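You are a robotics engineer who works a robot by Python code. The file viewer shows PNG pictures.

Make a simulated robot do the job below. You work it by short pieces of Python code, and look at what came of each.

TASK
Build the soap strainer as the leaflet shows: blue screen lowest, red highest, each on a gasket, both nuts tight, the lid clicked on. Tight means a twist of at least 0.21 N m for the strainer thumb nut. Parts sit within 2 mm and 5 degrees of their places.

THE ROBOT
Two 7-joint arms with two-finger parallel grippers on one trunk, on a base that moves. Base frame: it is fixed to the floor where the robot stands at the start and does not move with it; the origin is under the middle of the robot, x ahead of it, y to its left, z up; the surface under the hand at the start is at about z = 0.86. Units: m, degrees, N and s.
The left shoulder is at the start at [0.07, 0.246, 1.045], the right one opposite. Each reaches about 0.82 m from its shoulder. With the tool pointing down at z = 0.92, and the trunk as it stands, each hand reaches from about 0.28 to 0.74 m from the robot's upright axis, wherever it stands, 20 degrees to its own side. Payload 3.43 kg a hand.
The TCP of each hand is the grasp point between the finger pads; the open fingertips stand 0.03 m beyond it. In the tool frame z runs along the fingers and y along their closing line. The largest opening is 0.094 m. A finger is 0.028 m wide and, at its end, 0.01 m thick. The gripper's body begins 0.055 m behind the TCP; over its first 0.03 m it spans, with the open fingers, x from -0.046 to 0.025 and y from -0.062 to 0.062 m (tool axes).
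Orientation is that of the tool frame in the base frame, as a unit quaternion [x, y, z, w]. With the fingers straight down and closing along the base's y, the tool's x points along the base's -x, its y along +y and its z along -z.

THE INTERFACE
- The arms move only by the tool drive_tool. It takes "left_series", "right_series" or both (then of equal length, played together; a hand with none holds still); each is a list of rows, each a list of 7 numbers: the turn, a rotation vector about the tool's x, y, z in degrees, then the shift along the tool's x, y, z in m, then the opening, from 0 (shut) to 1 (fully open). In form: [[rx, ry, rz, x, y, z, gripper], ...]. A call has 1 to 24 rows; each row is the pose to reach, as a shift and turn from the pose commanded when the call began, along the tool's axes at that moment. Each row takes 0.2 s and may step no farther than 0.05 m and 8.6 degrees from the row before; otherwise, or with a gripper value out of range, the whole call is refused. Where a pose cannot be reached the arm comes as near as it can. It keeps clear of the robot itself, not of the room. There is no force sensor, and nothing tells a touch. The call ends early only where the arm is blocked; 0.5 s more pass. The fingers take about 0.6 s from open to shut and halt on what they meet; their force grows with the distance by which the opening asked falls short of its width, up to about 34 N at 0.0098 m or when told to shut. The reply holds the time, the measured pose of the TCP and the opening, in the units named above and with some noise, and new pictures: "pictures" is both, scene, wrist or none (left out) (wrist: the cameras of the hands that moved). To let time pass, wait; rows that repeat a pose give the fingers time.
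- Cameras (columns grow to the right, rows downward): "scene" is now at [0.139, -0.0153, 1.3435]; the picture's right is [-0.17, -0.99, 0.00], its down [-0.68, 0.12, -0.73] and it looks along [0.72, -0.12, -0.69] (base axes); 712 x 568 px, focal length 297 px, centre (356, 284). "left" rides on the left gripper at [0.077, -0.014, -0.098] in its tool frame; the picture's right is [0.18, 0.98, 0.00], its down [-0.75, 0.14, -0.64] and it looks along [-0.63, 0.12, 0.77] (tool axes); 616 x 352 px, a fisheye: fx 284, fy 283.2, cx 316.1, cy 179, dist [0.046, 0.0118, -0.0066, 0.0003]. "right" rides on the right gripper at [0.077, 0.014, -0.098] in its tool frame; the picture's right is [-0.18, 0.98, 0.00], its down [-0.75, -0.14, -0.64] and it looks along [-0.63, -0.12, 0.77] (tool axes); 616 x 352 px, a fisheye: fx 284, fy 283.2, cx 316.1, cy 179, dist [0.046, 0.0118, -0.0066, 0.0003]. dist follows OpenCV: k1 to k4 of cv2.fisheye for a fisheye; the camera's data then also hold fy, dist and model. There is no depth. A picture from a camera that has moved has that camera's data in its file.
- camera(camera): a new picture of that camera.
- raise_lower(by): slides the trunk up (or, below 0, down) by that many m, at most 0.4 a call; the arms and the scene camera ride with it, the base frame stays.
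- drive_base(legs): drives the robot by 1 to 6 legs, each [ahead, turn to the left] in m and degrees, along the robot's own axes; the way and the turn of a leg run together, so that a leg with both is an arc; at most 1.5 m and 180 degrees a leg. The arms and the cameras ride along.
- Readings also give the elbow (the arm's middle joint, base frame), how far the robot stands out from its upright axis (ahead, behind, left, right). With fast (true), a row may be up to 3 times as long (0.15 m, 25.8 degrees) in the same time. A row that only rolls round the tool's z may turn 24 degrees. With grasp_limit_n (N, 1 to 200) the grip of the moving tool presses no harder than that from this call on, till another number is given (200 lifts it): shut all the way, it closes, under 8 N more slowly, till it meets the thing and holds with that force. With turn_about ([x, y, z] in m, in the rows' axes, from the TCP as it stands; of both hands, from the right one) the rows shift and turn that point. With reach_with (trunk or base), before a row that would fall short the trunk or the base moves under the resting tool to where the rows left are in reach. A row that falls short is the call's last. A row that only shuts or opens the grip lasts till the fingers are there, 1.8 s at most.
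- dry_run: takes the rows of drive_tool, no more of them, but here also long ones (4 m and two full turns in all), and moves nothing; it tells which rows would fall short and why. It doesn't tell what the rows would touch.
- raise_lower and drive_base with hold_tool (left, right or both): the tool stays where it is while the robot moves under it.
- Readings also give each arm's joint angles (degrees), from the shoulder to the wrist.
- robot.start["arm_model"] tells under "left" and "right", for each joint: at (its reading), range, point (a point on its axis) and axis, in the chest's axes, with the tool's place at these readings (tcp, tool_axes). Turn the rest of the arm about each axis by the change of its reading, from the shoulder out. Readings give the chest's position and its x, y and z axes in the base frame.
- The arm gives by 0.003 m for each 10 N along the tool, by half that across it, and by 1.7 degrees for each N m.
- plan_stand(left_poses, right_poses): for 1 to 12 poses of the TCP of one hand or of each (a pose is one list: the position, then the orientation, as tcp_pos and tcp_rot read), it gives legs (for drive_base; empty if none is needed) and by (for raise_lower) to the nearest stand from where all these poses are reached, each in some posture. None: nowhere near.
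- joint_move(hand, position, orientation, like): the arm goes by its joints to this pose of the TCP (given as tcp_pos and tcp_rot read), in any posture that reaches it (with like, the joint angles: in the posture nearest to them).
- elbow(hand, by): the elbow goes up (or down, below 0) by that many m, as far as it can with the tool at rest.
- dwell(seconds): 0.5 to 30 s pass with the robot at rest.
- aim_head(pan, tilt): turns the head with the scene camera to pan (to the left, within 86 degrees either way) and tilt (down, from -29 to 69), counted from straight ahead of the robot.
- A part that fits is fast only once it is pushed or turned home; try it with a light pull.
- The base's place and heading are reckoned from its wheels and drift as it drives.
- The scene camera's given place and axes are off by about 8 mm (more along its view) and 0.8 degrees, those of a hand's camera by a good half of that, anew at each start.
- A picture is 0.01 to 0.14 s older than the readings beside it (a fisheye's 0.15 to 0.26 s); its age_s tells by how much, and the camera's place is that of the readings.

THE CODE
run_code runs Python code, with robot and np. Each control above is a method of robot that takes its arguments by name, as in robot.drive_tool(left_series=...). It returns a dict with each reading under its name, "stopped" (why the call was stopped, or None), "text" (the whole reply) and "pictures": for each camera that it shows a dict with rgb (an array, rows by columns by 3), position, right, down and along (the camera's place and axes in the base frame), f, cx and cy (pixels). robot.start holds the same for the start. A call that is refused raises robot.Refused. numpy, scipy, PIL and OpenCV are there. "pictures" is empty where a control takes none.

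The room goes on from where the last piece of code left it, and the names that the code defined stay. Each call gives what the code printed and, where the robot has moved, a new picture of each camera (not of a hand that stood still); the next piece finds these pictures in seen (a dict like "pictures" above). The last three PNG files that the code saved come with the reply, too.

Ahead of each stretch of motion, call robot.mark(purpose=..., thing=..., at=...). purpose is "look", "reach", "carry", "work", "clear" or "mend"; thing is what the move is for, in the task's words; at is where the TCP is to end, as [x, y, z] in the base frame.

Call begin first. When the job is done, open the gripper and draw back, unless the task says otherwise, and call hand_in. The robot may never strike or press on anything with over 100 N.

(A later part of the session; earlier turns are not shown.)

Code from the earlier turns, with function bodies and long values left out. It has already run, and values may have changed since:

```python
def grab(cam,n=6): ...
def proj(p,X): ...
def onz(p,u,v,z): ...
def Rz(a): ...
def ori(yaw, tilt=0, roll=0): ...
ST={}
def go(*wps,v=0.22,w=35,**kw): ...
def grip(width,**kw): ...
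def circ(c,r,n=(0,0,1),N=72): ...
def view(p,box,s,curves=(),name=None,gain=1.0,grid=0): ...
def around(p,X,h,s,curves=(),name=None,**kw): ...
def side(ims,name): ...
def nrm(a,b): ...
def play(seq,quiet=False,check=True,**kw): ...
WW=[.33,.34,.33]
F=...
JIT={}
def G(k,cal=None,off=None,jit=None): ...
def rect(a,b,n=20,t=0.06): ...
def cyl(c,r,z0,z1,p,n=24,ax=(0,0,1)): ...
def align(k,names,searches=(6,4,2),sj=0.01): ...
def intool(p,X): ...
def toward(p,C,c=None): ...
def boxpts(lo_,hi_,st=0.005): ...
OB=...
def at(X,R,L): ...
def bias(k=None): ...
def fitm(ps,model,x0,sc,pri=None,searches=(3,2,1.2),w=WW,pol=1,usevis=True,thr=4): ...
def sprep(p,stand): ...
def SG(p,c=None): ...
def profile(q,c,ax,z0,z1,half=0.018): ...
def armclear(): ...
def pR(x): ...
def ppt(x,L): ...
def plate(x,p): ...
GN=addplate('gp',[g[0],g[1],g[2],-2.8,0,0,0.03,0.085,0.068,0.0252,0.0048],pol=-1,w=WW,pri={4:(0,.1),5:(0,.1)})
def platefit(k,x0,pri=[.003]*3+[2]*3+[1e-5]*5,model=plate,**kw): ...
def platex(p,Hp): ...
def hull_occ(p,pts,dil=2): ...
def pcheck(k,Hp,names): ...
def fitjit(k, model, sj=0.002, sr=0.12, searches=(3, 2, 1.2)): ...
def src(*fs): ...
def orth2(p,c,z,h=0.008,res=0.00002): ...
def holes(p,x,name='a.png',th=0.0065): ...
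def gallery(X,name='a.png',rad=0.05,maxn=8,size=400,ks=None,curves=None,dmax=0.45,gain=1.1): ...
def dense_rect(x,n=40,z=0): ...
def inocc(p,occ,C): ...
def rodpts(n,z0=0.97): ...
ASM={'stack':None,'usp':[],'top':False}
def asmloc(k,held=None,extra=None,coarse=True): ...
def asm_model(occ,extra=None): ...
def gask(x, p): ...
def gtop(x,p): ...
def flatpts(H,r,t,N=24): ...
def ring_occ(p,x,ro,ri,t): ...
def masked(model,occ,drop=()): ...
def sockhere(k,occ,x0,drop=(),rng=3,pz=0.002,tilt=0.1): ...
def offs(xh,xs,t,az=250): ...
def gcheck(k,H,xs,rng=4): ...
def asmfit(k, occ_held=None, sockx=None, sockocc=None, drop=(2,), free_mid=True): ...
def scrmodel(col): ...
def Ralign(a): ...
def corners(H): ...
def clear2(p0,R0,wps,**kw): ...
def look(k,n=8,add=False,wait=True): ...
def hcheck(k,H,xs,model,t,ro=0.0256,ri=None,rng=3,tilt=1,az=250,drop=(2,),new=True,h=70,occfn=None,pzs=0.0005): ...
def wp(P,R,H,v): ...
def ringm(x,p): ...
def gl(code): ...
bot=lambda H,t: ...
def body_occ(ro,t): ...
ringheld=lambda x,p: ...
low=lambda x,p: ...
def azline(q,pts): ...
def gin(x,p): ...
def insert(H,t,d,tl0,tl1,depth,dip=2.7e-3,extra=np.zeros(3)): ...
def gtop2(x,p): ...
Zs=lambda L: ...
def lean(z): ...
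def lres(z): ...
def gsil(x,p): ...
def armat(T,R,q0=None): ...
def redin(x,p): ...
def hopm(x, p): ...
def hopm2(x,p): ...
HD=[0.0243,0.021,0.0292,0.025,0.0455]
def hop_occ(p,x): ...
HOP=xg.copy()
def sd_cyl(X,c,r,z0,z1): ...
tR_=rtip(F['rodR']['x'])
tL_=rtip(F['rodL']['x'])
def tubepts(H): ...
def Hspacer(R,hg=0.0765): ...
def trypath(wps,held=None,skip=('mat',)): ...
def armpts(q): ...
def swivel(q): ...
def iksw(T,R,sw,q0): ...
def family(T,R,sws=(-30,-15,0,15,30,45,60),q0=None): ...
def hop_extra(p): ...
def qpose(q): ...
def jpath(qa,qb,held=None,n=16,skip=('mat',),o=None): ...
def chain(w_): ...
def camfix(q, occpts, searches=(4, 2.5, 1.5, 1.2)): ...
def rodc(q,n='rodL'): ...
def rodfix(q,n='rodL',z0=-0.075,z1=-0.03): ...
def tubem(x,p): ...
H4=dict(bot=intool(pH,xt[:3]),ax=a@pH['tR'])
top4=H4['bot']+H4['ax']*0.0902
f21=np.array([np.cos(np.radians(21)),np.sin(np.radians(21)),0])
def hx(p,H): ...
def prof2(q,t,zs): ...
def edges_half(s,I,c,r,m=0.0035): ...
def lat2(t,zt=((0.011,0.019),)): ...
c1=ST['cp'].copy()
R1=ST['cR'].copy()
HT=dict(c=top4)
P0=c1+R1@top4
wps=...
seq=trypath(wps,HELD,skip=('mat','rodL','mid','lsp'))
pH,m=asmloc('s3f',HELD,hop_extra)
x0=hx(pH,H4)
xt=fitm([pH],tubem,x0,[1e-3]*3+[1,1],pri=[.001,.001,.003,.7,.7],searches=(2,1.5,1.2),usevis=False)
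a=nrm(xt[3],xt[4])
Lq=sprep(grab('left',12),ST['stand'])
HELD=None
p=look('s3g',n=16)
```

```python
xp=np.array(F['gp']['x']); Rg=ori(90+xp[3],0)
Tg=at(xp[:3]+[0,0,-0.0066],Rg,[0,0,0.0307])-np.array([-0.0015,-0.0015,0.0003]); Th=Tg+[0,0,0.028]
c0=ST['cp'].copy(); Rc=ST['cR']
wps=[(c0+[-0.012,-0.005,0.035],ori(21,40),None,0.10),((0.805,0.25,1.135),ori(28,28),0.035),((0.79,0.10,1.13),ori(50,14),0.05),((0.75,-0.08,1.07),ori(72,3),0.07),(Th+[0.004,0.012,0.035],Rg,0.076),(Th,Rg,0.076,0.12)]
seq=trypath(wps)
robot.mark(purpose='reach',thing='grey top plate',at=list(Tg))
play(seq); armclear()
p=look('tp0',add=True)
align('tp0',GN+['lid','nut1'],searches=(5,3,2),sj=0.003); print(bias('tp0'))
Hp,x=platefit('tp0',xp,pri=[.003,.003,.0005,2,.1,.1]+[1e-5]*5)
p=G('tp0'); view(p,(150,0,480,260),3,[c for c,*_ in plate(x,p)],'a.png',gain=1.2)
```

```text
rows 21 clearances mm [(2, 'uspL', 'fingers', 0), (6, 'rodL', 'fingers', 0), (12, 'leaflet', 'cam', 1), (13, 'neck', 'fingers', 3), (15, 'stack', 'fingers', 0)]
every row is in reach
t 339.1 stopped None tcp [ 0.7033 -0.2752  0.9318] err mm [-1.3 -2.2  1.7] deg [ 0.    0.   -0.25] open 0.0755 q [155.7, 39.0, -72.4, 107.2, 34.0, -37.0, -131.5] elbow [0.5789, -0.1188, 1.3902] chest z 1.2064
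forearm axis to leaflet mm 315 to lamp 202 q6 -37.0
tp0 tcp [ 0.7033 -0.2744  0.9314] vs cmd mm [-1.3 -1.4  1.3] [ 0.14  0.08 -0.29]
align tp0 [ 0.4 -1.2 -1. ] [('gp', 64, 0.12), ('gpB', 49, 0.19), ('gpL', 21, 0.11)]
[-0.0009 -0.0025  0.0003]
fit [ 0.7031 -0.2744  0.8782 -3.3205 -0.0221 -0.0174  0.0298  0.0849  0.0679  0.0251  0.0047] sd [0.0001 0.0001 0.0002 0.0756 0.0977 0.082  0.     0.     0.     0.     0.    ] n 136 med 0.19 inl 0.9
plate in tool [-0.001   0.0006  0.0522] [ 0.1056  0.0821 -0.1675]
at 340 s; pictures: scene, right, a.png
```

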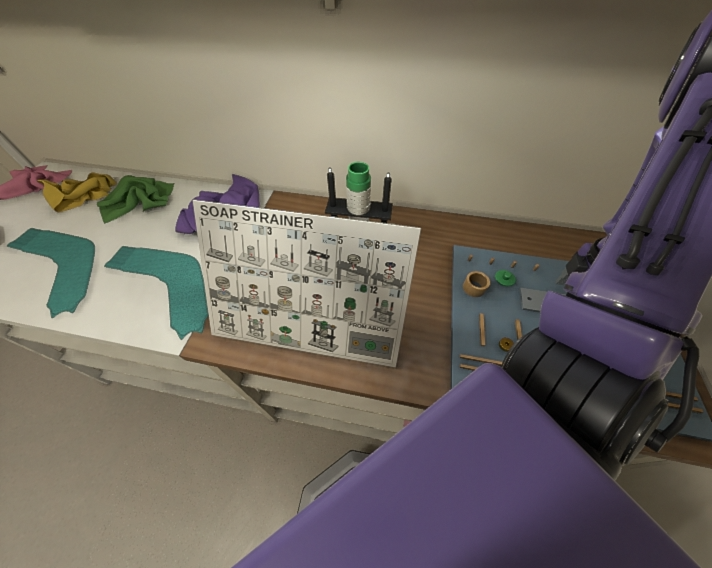

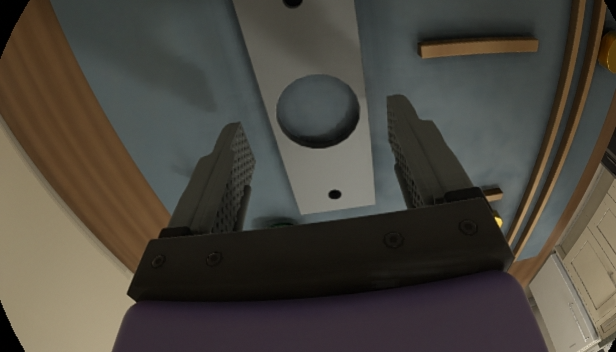

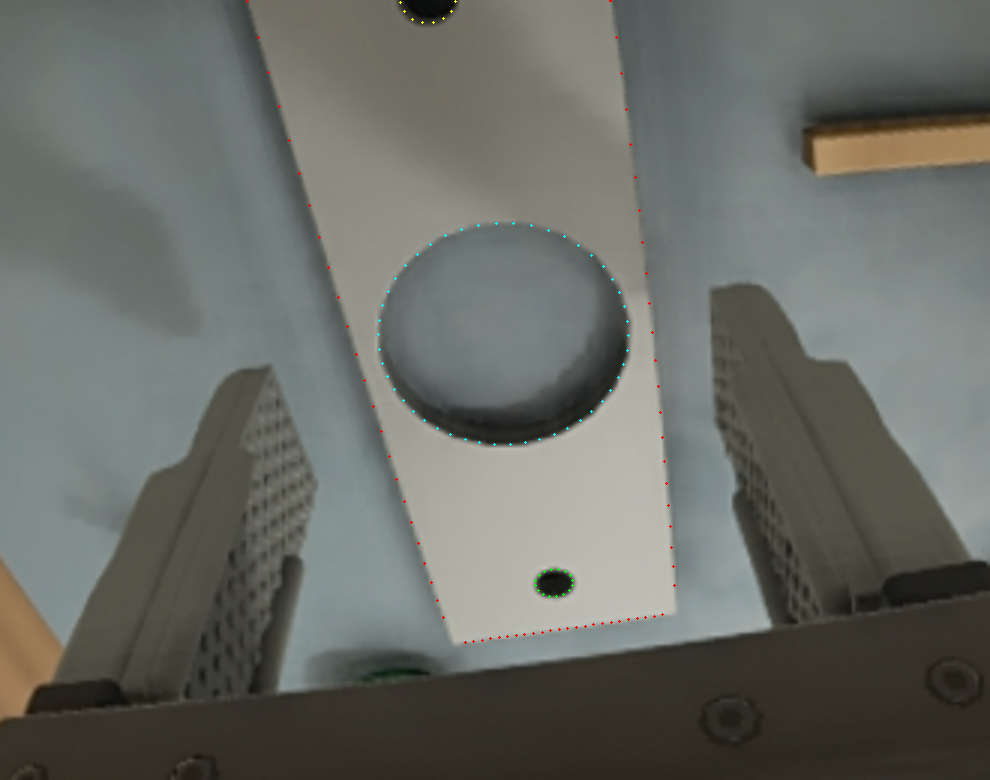

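```python
Rg=ori(90+x[3],0)
Tg=at(x[:3]+[0,0,-0.0066],Rg,[-0.004,0,0.0307])-bias('tp0')-[0,0,0.0005]
go((Tg,Rg,0.072,0.06))
grip(0.0,grasp_limit_n=30)
p=look('tp1')
Hp,x1=platefit('tp1',x,pri=[.003,.003,.002,2,.5,.5]+[1e-5]*5)
for n in GN: F[n]['t1']='tp1'
p=G('tp1'); view(p,(150,0,480,260),3,[c for c,*_ in plate(x1,p)],'a.png',gain=1.2)
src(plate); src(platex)
```

```text
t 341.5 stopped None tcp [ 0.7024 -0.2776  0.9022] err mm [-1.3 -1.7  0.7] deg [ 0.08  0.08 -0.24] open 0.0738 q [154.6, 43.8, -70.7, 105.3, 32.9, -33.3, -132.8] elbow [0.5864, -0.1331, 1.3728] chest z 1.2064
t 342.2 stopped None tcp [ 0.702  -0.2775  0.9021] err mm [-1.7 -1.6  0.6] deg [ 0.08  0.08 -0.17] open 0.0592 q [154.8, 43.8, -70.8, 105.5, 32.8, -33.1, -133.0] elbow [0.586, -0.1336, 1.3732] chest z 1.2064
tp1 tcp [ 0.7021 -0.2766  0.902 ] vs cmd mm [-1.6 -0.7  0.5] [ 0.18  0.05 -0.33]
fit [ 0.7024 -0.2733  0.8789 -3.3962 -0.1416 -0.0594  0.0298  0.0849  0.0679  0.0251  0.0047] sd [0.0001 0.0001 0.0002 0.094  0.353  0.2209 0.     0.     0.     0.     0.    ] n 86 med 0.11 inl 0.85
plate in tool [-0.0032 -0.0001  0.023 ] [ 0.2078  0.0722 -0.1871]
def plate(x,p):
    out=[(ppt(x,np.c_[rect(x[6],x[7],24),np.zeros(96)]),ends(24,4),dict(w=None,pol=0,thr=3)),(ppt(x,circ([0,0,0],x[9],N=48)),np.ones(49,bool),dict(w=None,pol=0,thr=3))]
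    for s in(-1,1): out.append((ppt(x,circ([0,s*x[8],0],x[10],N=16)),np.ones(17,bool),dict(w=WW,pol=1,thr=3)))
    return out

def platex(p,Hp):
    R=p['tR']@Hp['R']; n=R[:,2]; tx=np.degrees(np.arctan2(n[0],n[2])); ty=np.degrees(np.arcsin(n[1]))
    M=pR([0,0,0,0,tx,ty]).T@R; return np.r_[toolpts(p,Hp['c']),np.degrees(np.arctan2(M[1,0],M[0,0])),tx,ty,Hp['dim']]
at 343 s; pictures: scene, right, a.png
```

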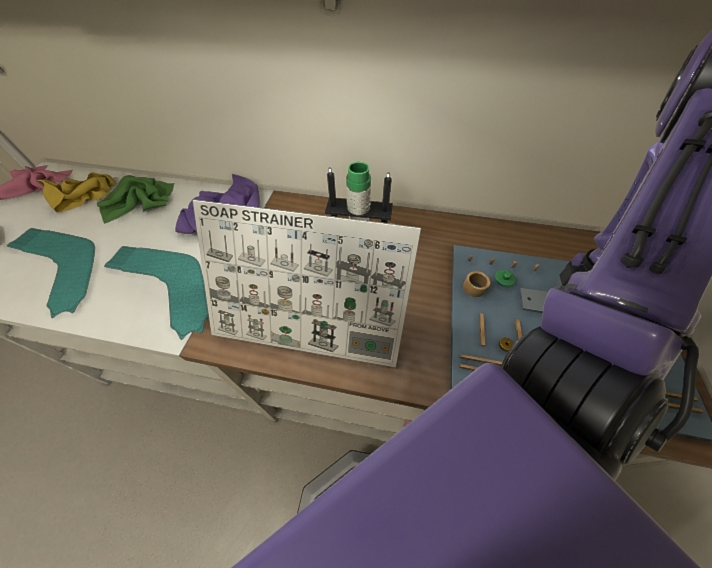

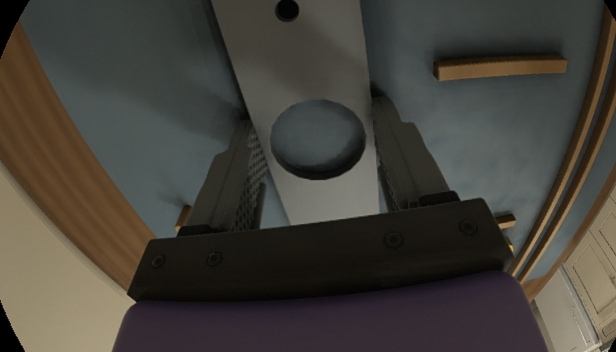

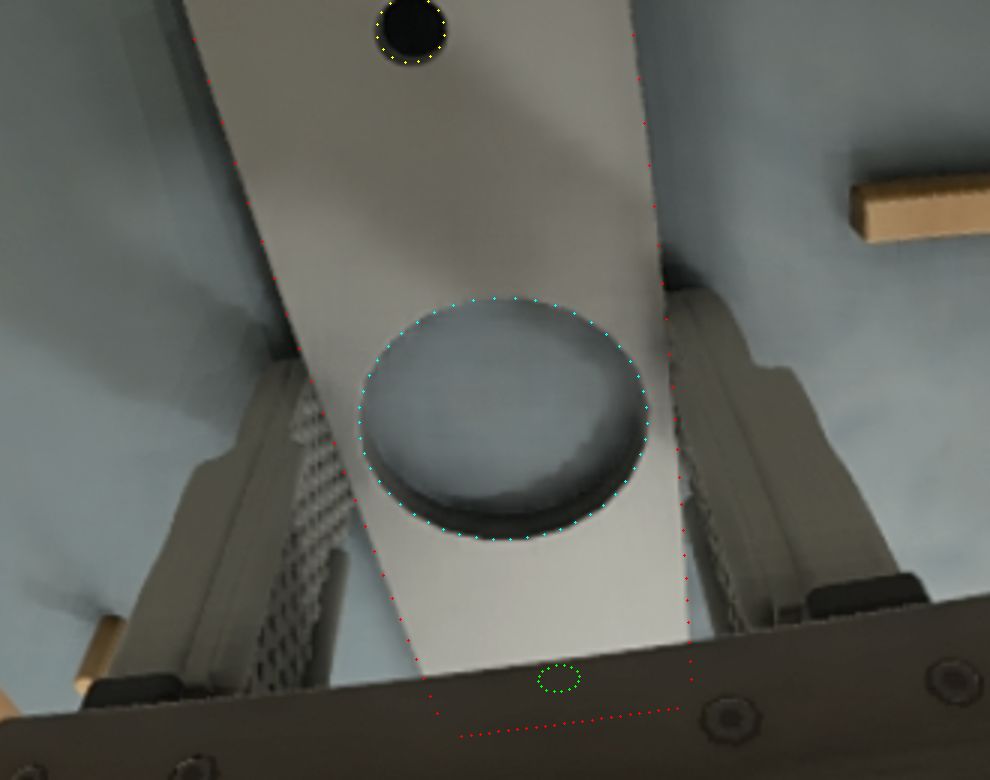

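```python
def platepts(Hp):
    L=boxpts([-0.03,-0.085,-0.008],[0.03,0.085,0],0.005); return L@Hp['R'].T+Hp['c']
HELD=platepts(Hp)
Rt=Rz(-0.6+0.25)@Hp['R'].T
Th=np.r_[HOP[:2],1.0839+0.009+0.008]-np.array([1.5,-2.6,1.6])*1e-3-Rt@Hp['c']
c0=ST['cp'].copy()
wps=[(c0+[0,0,0.05],None,None,0.10),((0.765,-0.08,1.085),None,None,0.2),((0.82,0.04,1.136),Rt,None,0.2),(np.r_[Th[0]-0.006,Th[1]-0.02,1.134],Rt,None,0.18),(Th,Rt,None,0.06)]
seq=trypath(wps,HELD); print(Th)
robot.mark(purpose='carry',thing='grey top plate',at=list(Th-[0,0,0.033]))
play(seq); armclear()
p=look('tp2',n=16)
Hp2,x2=platefit('tp2',platex(p,Hp),pri=[.001,.001,.001,.5,1,1]+[1e-5]*5)
view(p,(190,0,440,230),5,[c for c,*_ in plate(x2,p)]+[circ(HOP[:3],0.0243),circ(HOP[:3],0.021),circ(tR_,0.0031)],'a.png',gain=1.0)
```

```text
rows 21 clearances mm [(7, 'neck', 'held', 20), (9, 'neck', 'fingers', 20), (14, 'lid', 'held', 1), (18, 'rodL', 'held', 20), (18, 'rodR', 'held', 20), (25, 'lamp', 'wrist', 13)]
every row is in reach
[0.8693 0.2285 1.1223]
t 347.3 stopped None tcp [0.8704 0.2254 1.1232] err mm [ 1.1 -3.1  0.9] deg [ 0.17  0.2  -0.6 ] open 0.0593 q [128.1, -2.0, -33.6, 59.0, 55.4, -91.7, -47.1] elbow [0.5548, 0.1282, 1.3645] chest z 1.2061
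forearm axis to leaflet mm 224 to lamp 87 q6 -91.7
tp2 tcp [0.8707 0.226  1.1232] vs cmd mm [ 1.4 -2.5  0.8] [ 0.18  0.24 -0.48]
fit [ 0.8707  0.2296  1.0998 -0.9189  0.3029 -0.1739  0.0298  0.0849  0.0679  0.0251  0.0047] sd [0.0001 0.0001 0.0002 0.0908 0.4648 0.2359 0.     0.     0.     0.     0.    ] n 82 med 0.15 inl 0.83
plate in tool [-0.0035 -0.0001  0.0233] [ 0.1258  0.0773 -0.1458]
at 348 s; pictures: scene, right, a.png
```

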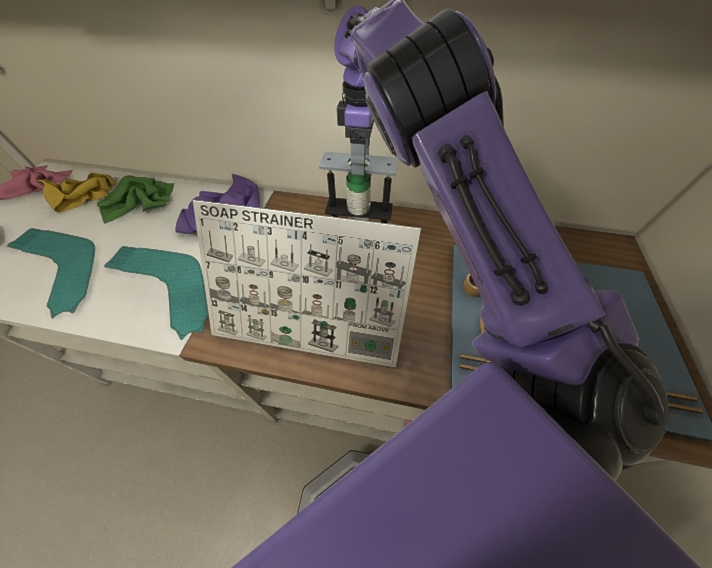

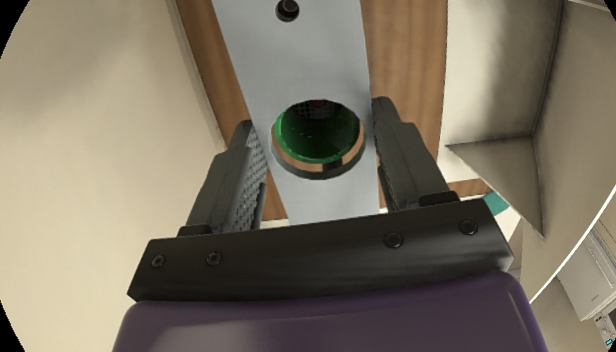

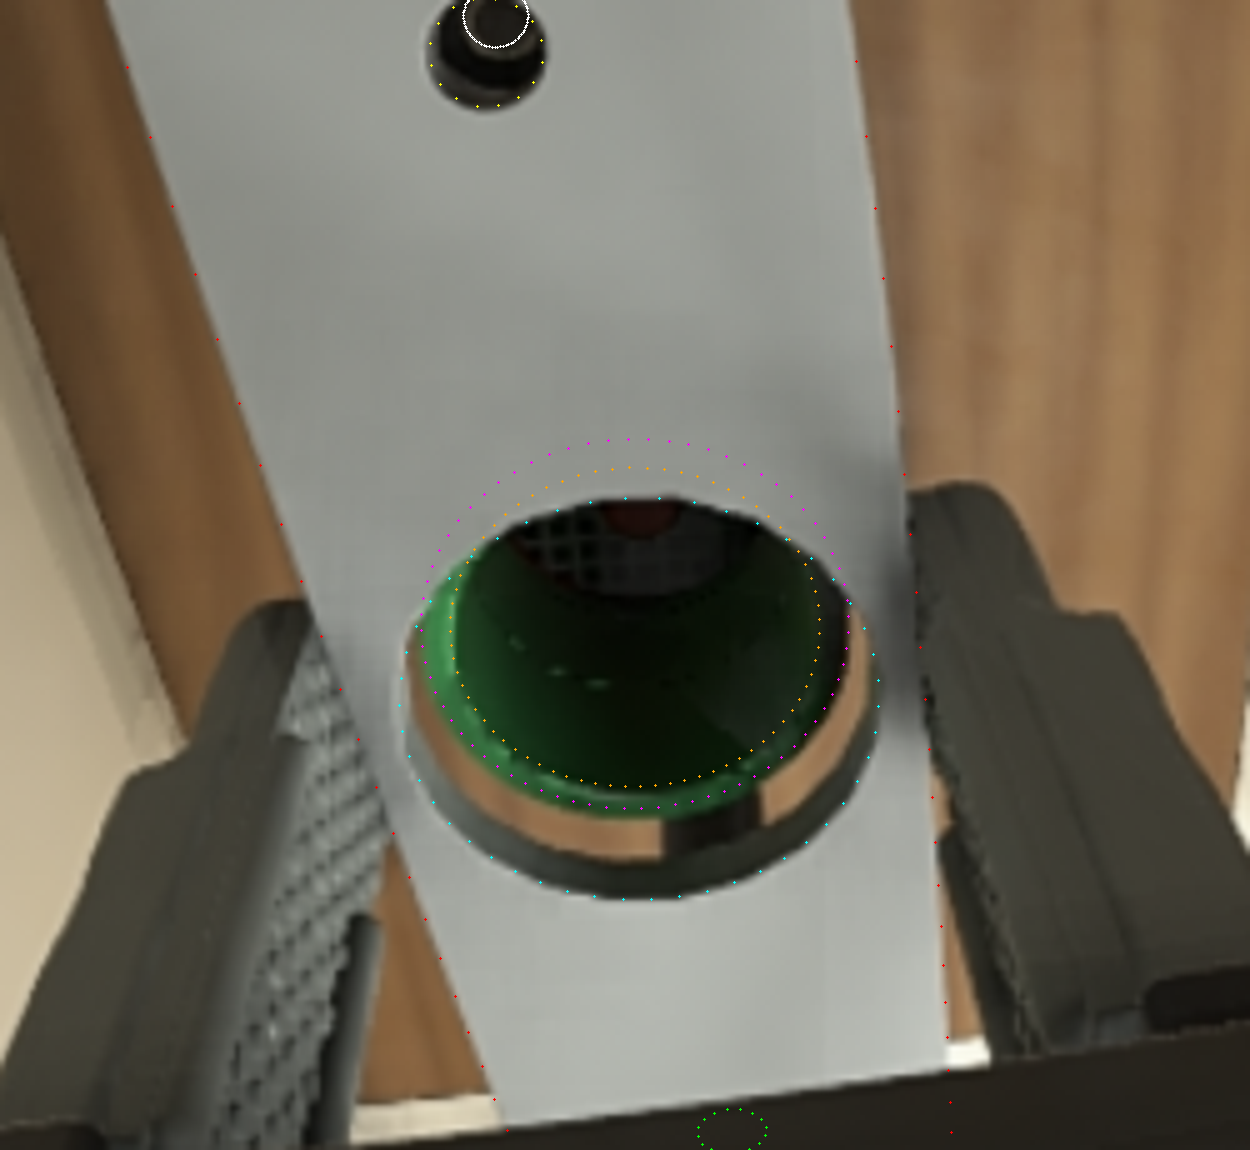

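```python
def through(p,xpl,C,r,c,th=0.0076,m=0.0004):
    # which points are seen through a hole of the held plate
    ok=np.ones(len(C),bool); n=pR(xpl)[:,2]
    for dz in(0,-th):
        o=ppt(xpl,[c[0],c[1],dz]); D=C-p['position']; s=((o-p['position'])@n)/(D@n); X=p['position']+D*s[:,None]
        ok&=(np.linalg.norm(X-o,axis=1)<r-m)|(s>1)
    return ok
def tpcheck(k,Hp,show=True,sj=0.002):
    def model(p):
        xpl=platex(p,Hp); A=circ(HOP[:3],0.0243,N=90); B=circ(HOP[:3],0.021,N=90); T=circ(tR_,0.0031,N=32); T2=circ(tR_-[0,0,0.0025],0.0039,N=32)
        return [(A,through(p,xpl,A,0.0251,(0,0)),dict(w=[1,-0.7,0.3],pol=1,thr=4)),(B,through(p,xpl,B,0.0251,(0,0))&(toward(p,B)>-0.5),dict(w=WW,pol=1,thr=4)),
                (T,through(p,xpl,T,0.0048,(0,-0.068)),dict(w=WW,pol=1,thr=3))]
    fitjit(k,model,sj=sj,sr=0.08,searches=(3,2,1.2)); p=G(k); xpl=platex(p,Hp)
    print('bias',(bias(k)*1000).round(1),'plate',xpl[:6].round(4))
    hb=ppt(xpl,[0,0,-0.0076]); hR=ppt(xpl,[0,-0.068,-0.0076]); hL=ppt(xpl,[0,0.068,-0.0076])
    print('big hole - neck',((hb-HOP[:3])*1000).round(2),' R hole - tip',((hR-tR_)*1000).round(2),' L hole - tip',((hL-tL2)*1000).round(2))
    if show:
        cs=[C[m] for C,m,o in model(p) if m.sum()>1]+[c for c,*_ in plate(xpl,p)]
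        side([view(p,(262,90,374,186),8,cs,gain=1.3),view(p,(266,0,306,30),22,cs,gain=2.0)],'a.png')
    return xpl,hb-HOP[:3],hR-tR_,hL-tL2
tL2=np.r_[tR_[:2]+0.1362*(tL_-tR_)[:2]/np.linalg.norm((tL_-tR_)[:2]),tL_[2]]
print(tR_,tL2,HOP[:3],(tR_+tL2)/2)
o=tpcheck('tp2',Hp2)
```

```text
[0.8702 0.1607 1.0771] [0.8718 0.2968 1.0771] [0.8708 0.2292 1.0839] [0.871  0.2287 1.0771]
jit [ 0.     -0.0005 -0.0014 -0.0072  0.0097  0.0218] sd [0.0001 0.0002 0.0003 0.0797 0.0796 0.0767] [(43, 0.12), (18, 0.58), (10, 0.59)]
bias [ 1.4 -2.9 -0.6] plate [ 0.8707  0.2292  1.0985 -0.8971  0.3127 -0.1666]
big hole - neck [-0.17  0.04  6.91]  R hole - tip [-0.66  0.56 13.61]  L hole - tip [-0.09  0.35 13.99]
at 348 s; pictures: a.png
```

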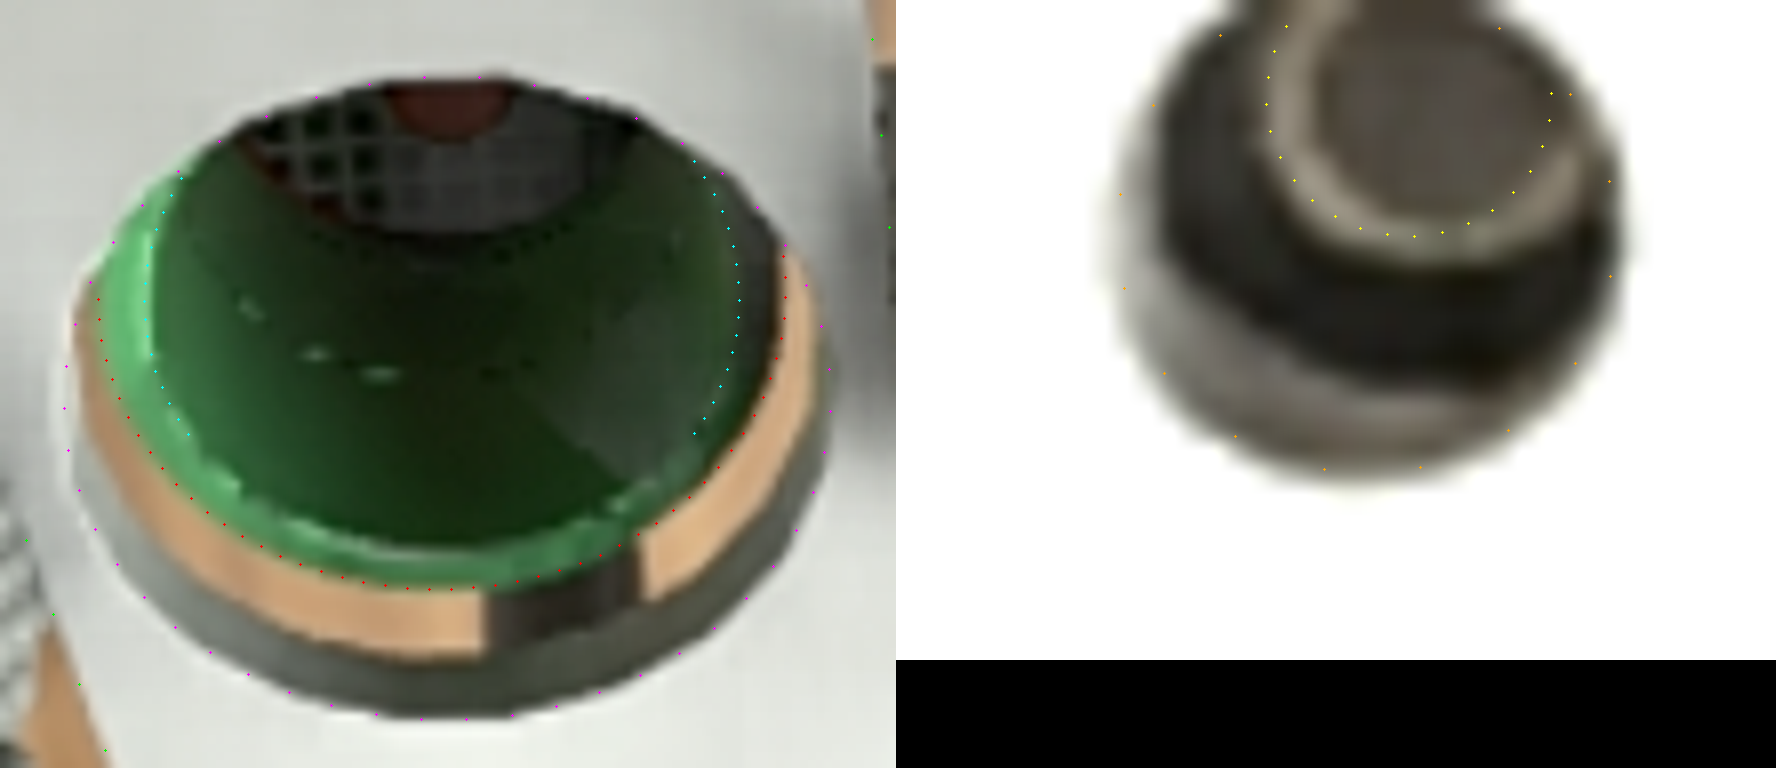

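```python
c1=ST['cp'].copy()
go((c1+[0.0001,-0.0001,-0.005],None,None,0.025),(c1+[0.0001,-0.0001,-0.0108],None,None,0.015))
p=look('tp3',n=16)
Hp3,x3=platefit('tp3',platex(p,Hp2),pri=[.001,.001,.001,.5,1,1]+[1e-5]*5)
JIT['tp3']=JIT['tp2'].copy()
o=tpcheck('tp3',Hp3)
```

```text
t 349.0 stopped None tcp [0.8701 0.2259 1.113 ] err mm [ 0.7 -2.5  1.5] deg [ 0.17  0.2  -0.44] open 0.0593 q [127.5, -2.1, -33.5, 59.7, 55.1, -90.2, -47.9] elbow [0.5532, 0.1277, 1.362] chest z 1.2061
tp3 tcp [0.8704 0.2264 1.1128] vs cmd mm [ 1.  -2.   1.3] [ 0.19  0.22 -0.38]
fit [ 0.8703  0.2298  1.0896 -0.8163 -0.0538 -0.2188  0.0298  0.0849  0.0679  0.0251  0.0047] sd [0.0001 0.0001 0.0002 0.0931 0.4553 0.2517 0.     0.     0.     0.     0.    ] n 84 med 0.19 inl 0.87
plate in tool [-0.0033 -0.      0.0232] [ 0.4719  0.0328 -0.1256]
jit [ 0.0002 -0.0003 -0.0013 -0.0088  0.0183  0.0091] sd [0.0001 0.0002 0.0004 0.0798 0.0795 0.0793] [(23, 0.67), (53, 0.4), (3, 1.3)]
bias [ 1.2 -2.3  0. ] plate [ 0.8705  0.2295  1.0884 -0.8072 -0.0355 -0.2101]
big hole - neck [-0.31  0.39 -3.19]  R hole - tip [-0.68  0.91  3.45]  L hole - tip [-0.33  0.7   3.95]
at 350 s; pictures: scene, right, a.png
```

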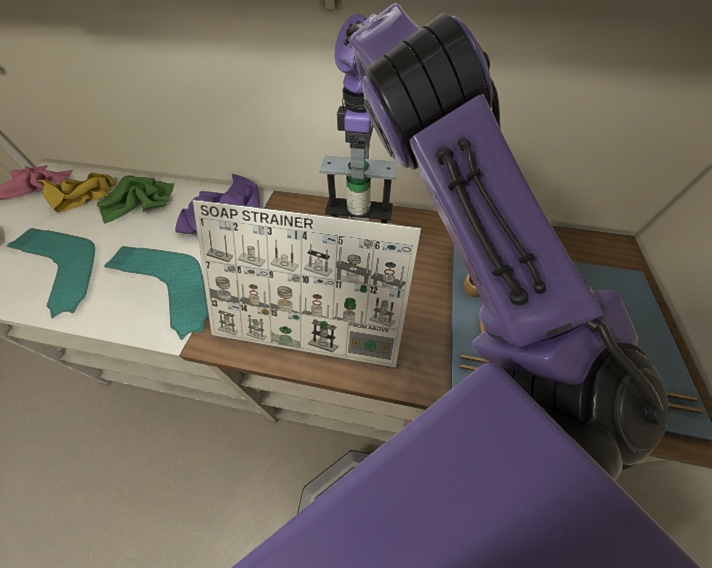

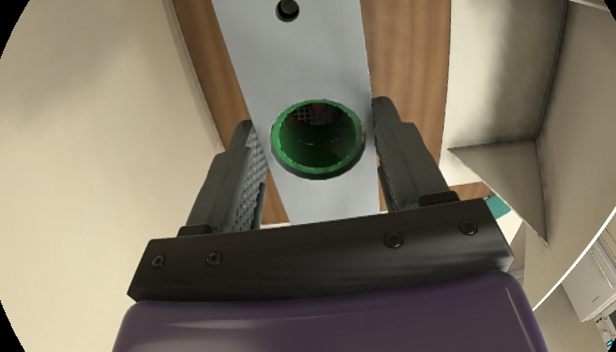

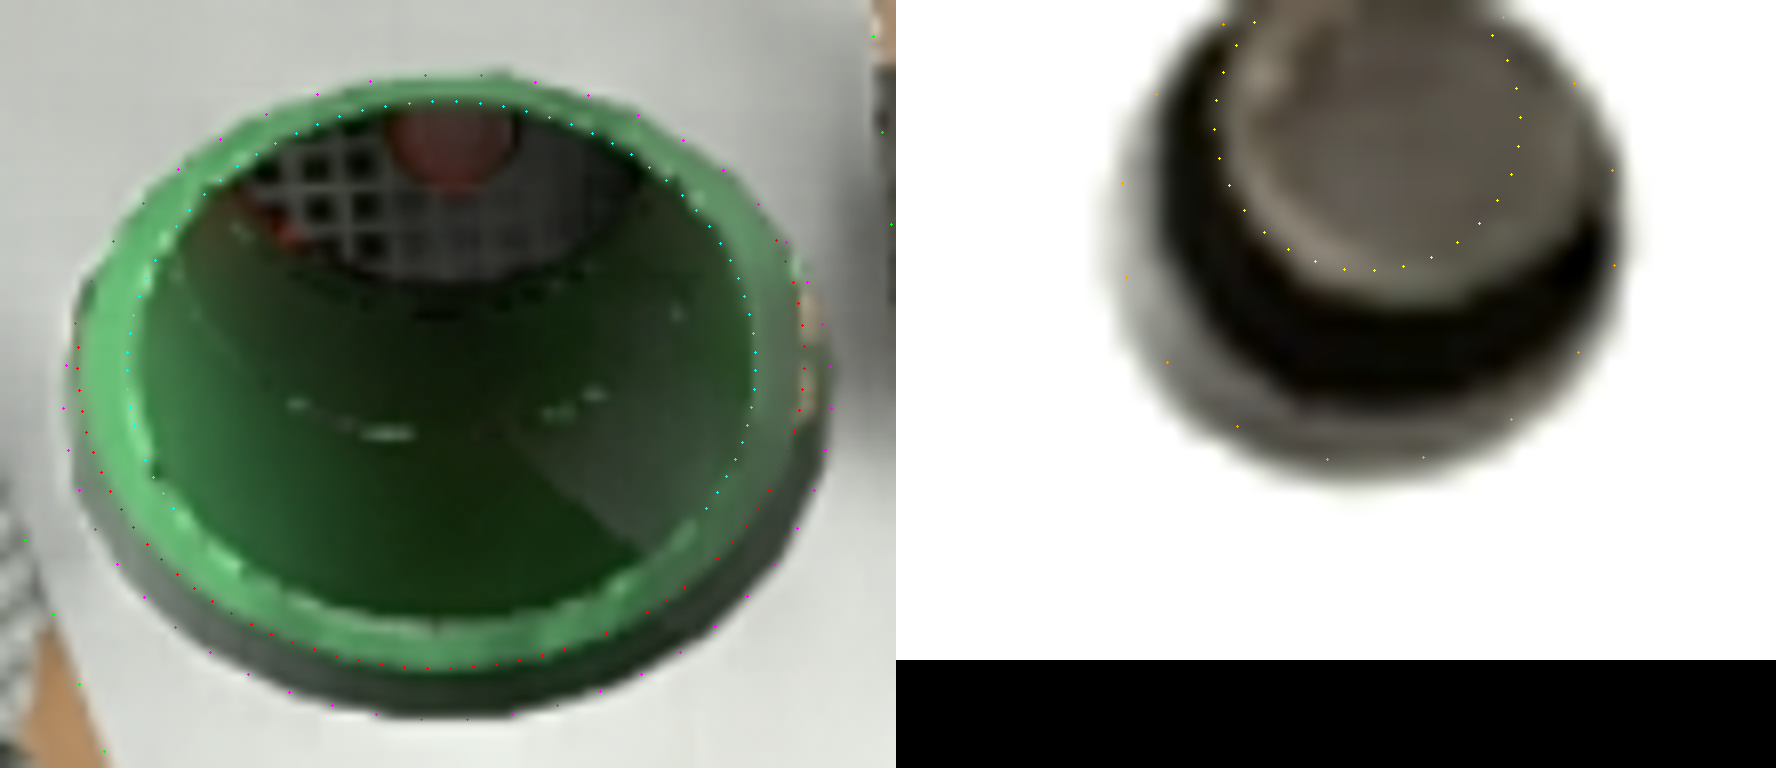

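```python
p=G('tp2')
# where the left spacer is seen through the big hole
for z in np.arange(0.99,1.061,0.01): print(round(z,3),proj(p,np.r_[tL2[:2],z]+[0,-0.009,0]).round(1),end=' | ')
print()
for z0,z1 in((1.022,1.028),(1.026,1.032),(1.03,1.036)):
    s,I,u=profile(p,np.r_[tL2[:2],0],[0,0,1],z0,z1,half=0.018); a_,b_=edges_half(s,I,0,0.0088,0.003); print('left spacer',z0,round((a_+b_)*500,2),round((b_-a_)*1e3,1),u)
ims=[]
for k in('ho4','re5','g4g'):
    q=G(k)
    for n,t,zz in(('R',tR_,(-0.06,-0.02)),('L',tL2,(-0.05,-0.015))):
        s,I,u=profile(q,t,[0,0,1],*zz,half=0.012); g=np.linalg.norm(np.gradient(I,axis=0),axis=1); o=[]
        for sg in(-1,1):
            m=np.abs(s-sg*0.004)<0.0015; o.append(s[m][g[m].argmax()])
        print(k,n,'centre',round(sum(o)*500,2),'w',round((o[1]-o[0])*1e3,1),u.round(2))
        ims.append(around(q,t-[0,0,0.02],24,6,[cyl(t,0.004,-0.06,-0.004,q,12),circ(t,0.0027,N=12)],gain=1.2))
side(ims,'a.png')
```

```text
0.99 [326.8 131.2] | 1.0 [327.3 136.8] | 1.01 [327.8 142.7] | 1.02 [328.3 149. ] | 1.03 [328.9 155.7] | 1.04 [329.5 163. ] | 1.05 [330.1 170.7] | 1.06 [330.8 179. ] | 
left spacer 1.022 -1.1 17.8 [ 0.9946 -0.1036  0.    ]
left spacer 1.026 -1.03 17.5 [ 0.9946 -0.1036  0.    ]
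left spacer 1.03 -0.88 17.3 [ 0.9946 -0.1036  0.    ]
ho4 R centre -0.05 w 8.5 [-0. -1.  0.]
ho4 L centre -0.3 w 7.6 [ 0.96 -0.29  0.  ]
re5 R centre -0.15 w 8.3 [ 0. -1.  0.]
re5 L centre -0.05 w 5.9 [ 0.95 -0.3   0.  ]
g4g R centre -0.1 w 8.2 [ 0.42 -0.91  0.  ]
g4g L centre 0.4 w 6.6 [ 0.95 -0.3   0.  ]
at 350 s; pictures: a.png
```

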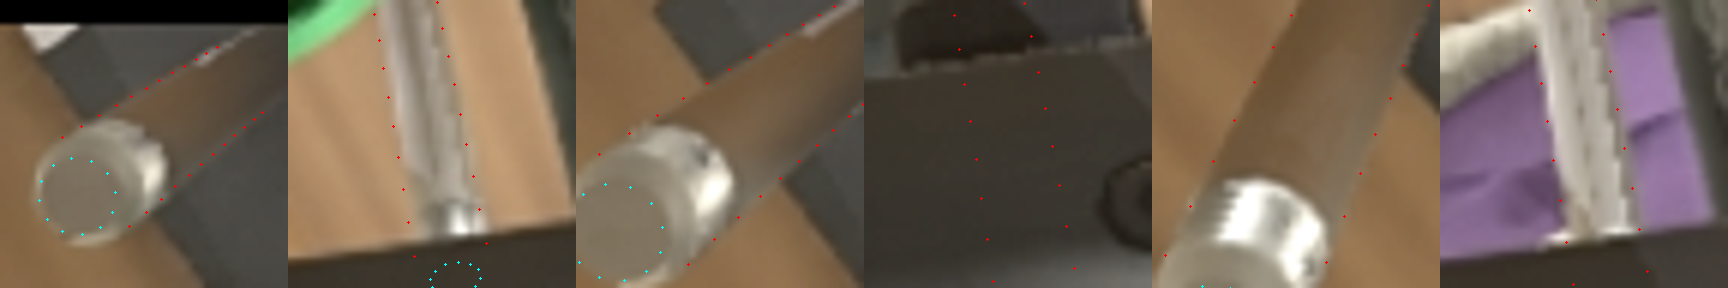

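```python
c1=ST['cp'].copy()
go((c1+[-0.0001,-0.0007,-0.005],None,None,0.02),(c1+[-0.0001,-0.0007,-0.0148],None,None,0.015))
p=look('tp4',n=16)
def plate_free(x,p):
    o=plate(x,p); occ=hull_occ(p,np.r_[circ(HOP[:3],0.0245),circ(HOP[:3]-[0,0,0.012],0.0245)],3)|hull_occ(p,np.r_[circ(tR_,0.004),circ(tR_-[0,0,0.008],0.004)],2)
    return [(C,m&~inocc(p,occ,C),o_) for C,m,o_ in o]
Hp4,x4=platefit('tp4',platex(p,Hp3),pri=[.001,.001,.001,.5,1,1]+[1e-5]*5,model=plate_free)
p=G('tp4'); hx_=fitm([p],lambda x,p:hopm(x,p)[:3],np.r_[HOP[:3]+[0,0.0003,0.001],0,0,HD],[1e-3]*3+[1,1]+[1e-3]*5,pri=[.002,.002,.002,.3,.3]+[1e-5]*5)
print('plate top under neck top mm',(hx_[2]-x4[2])*1000,'plate - neck',(x4[:2]-hx_[:2])*1000)
cs=[c for c,*_ in plate(x4,p)]
side([view(p,(256,84,380,208),7,cs+[circ(hx_[:3],0.0243),circ(hx_[:3],0.021)],gain=1.2),view(p,(266,0,306,30),22,cs,gain=1.3)],'a.png')
```

```text
t 351.6 stopped None tcp [0.8707 0.2243 1.0977] err mm [ 1.4 -3.4  1. ] deg [ 0.17  0.2  -0.44] open 0.0593 q [126.6, -2.2, -33.2, 60.7, 54.6, -87.8, -49.4] elbow [0.5583, 0.1322, 1.361] chest z 1.2061
tp4 tcp [0.8701 0.2252 1.0981] vs cmd mm [ 0.9 -2.5  1.3] [ 0.12  0.34 -0.42]
fit [ 0.8697  0.2285  1.0758 -1.0551  0.3612  0.5685  0.0298  0.0849  0.0679  0.0251  0.0047] sd [0.0001 0.0003 0.0004 0.1223 0.8404 0.4113 0.     0.     0.     0.     0.    ] n 27 med 0.15 inl 0.85
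plate in tool [-0.0032  0.0003  0.0223] [0.1415 0.7852 0.0938]
fit [ 0.87    0.2288  1.0844 -0.0302 -0.035   0.0243  0.021   0.0292  0.025   0.0455] sd [0.0001 0.0002 0.0003 0.2308 0.2386 0.     0.     0.     0.     0.    ] n 112 med 0.19 inl 0.82
plate top under neck top mm 8.624701266945367 plate - neck [-0.2647 -0.305 ]
at 352 s; pictures: scene, right, a.png
```

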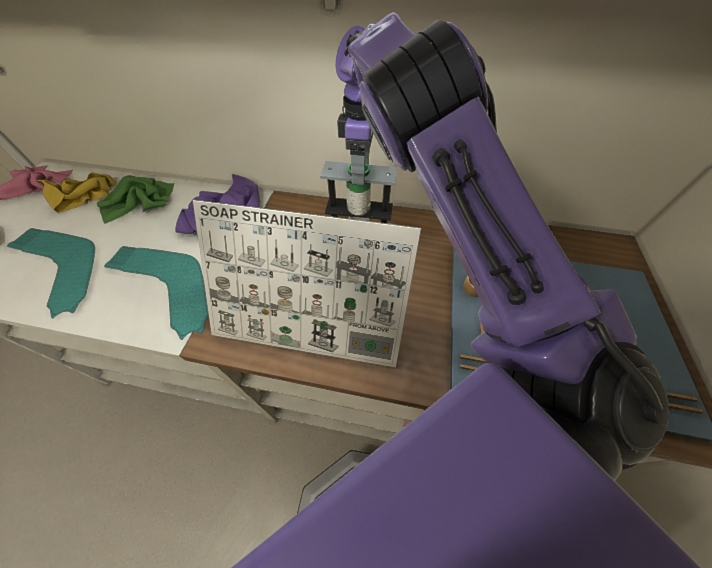

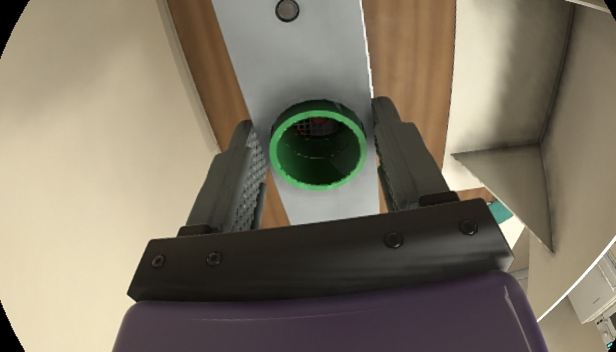

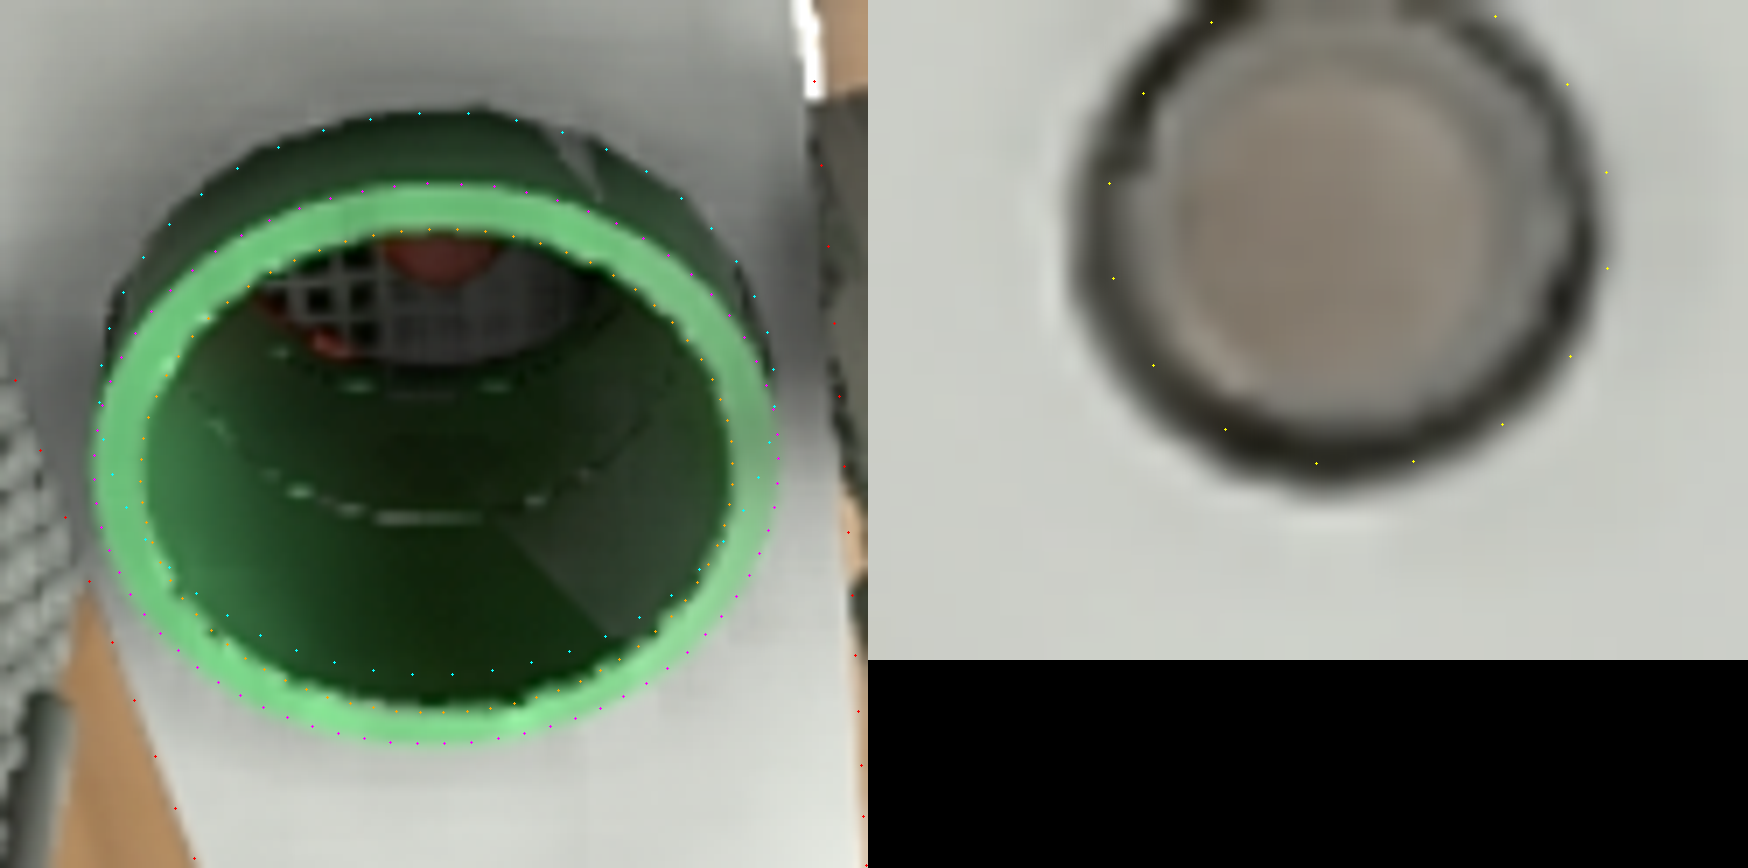

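```python
c1=ST['cp'].copy()
go((c1+[0,0.0002,-0.0072],None,None,0.015))
p=look('tp5',n=16)
p=G('tp5'); x5=platex(p,Hp3)
hx_=fitm([p],lambda x,p:hopm(x,p)[:3],np.r_[HOP[:3]+[-0.0005,0.0,0.0005],0,0,HD],[1e-3]*3+[1,1]+[1e-3]*5,pri=[.002,.002,.002,.3,.3]+[1e-5]*5)
print('plate top under neck top mm',(hx_[2]-x5[2])*1000,'plate - neck',(x5[:2]-hx_[:2])*1000,x5[:6])
cs=[c for c,*_ in plate(x5,p)]
S=SG(sprep(grab('scene',12),ST['stand']))
side([view(p,(246,84,390,228),5,cs+[circ(hx_[:3],0.0243),circ(hx_[:3],0.021)],gain=1.2),view(p,(266,0,306,30),14,cs,gain=1.3),view(S,(310,140,410,230),7,[],gain=1.2)],'a.png')
```

```text
t 353.2 stopped None tcp [0.8707 0.2253 1.0935] err mm [ 1.4 -2.6  4. ] deg [-0.07  0.12 -0.44] open 0.0593 q [126.1, -2.2, -33.1, 61.0, 54.4, -86.9, -49.7] elbow [0.5593, 0.1307, 1.3586] chest z 1.207
tp5 tcp [0.8703 0.2261 1.0933] vs cmd mm [ 1.  -1.7  3.8] [ 0.12  0.21 -0.39]
fit [ 0.8703  0.2296  1.0854  0.024  -0.0746  0.0243  0.021   0.0292  0.025   0.0455] sd [0.0001 0.0002 0.0003 0.2274 0.2383 0.     0.     0.     0.     0.    ] n 112 med 0.18 inl 0.78
plate top under neck top mm 15.255503065091824 plate - neck [-0.1556 -0.0635] [ 0.8702  0.2295  1.0701 -0.8191 -0.0896 -0.0774]
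at 354 s; pictures: scene, right, a.png
```

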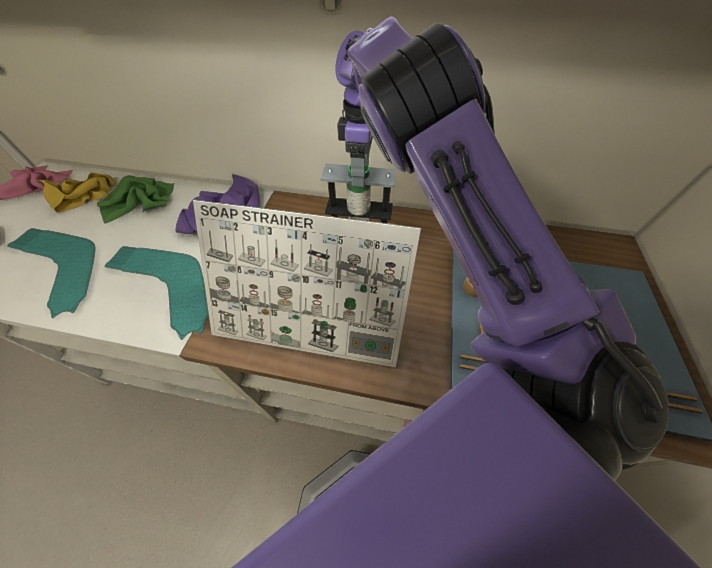

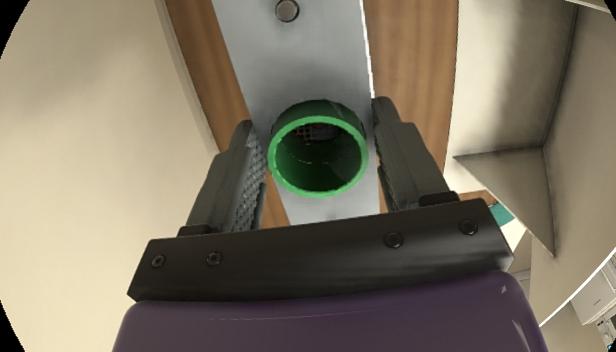

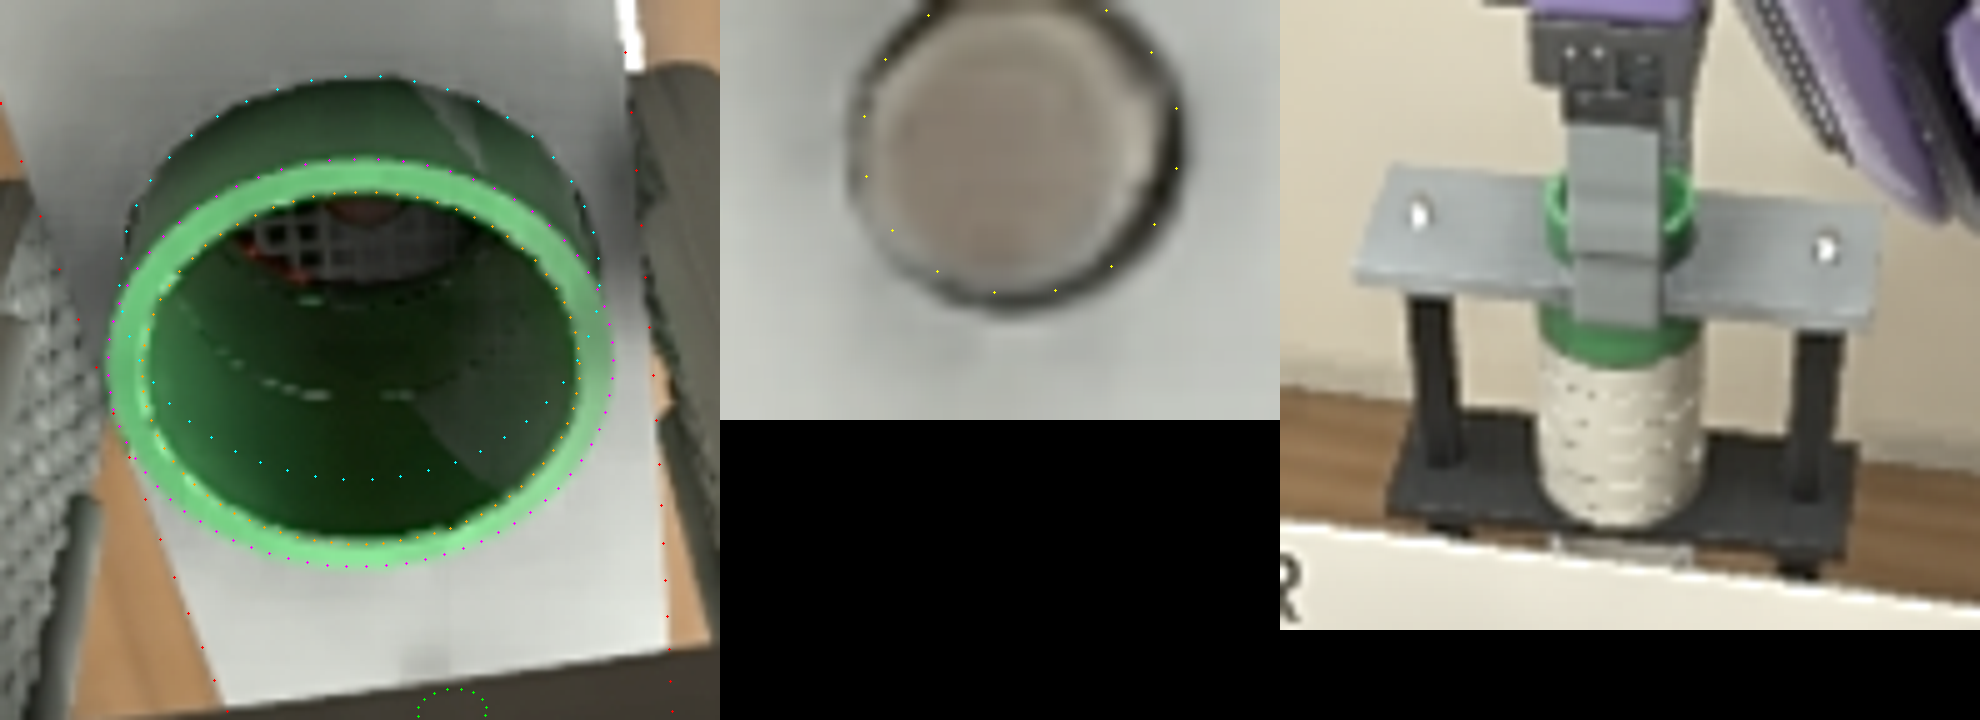

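```python
robot.mark(purpose='clear',thing='grey top plate',at=list(ST['p']+[0,0,0.035]))
go((ST['cp']+[0,0,0.002],None,0.072,0.02))
HELD=None; ASM['top']=True
p=look('tp6',n=16)
n1=np.array(F['nut1']['x'][:3]); print(F['nut1'])
pp=G('re2'); n2=onz(pp,553,117,0.885); print(n2)
gallery(n1-[0,0,0.007],'a.png',0.03,8,dmax=0.3,gain=1.2)
gallery(n2-[0,0,0.007],'b.png',0.03,8,dmax=0.3,gain=1.2)
```

```text
t 354.6 stopped None tcp [0.8707 0.2253 1.0934] err mm [ 1.4 -2.6  1.9] deg [-0.07  0.12 -0.44] open 0.072 q [126.1, -2.3, -33.1, 61.1, 54.3, -86.9, -49.7] elbow [0.5593, 0.1307, 1.3586] chest z 1.2069
tp6 tcp [0.8704 0.2261 1.0932] vs cmd mm [ 1.1 -1.7  1.7] [ 0.12  0.22 -0.39]
{'x': array([ 0.5766, -0.1336,  0.885 ,  0.0043,  0.0002,  0.0001]), 'w': [0.33, 0.34, 0.33], 'pol': 1, 'pri': {4: (0, 0.1), 5: (0, 0.1)}}
[ 0.4805 -0.2859  0.885 ]
[('bl2', np.float64(0.182), 54), ('bl3', np.float64(0.182), 53), ('ye1', np.float64(0.187), 38), ('bl1', np.float64(0.188), 55), ('bl0', np.float64(0.208), 58), ('ye0', np.float64(0.21), 43)]
[('re1', np.float64(0.201), 41), ('re2', np.float64(0.201), 40), ('re0', np.float64(0.221), 46), ('g3c', np.float64(0.244), 40)]
at 355 s; pictures: scene, right, a.png, b.png
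```

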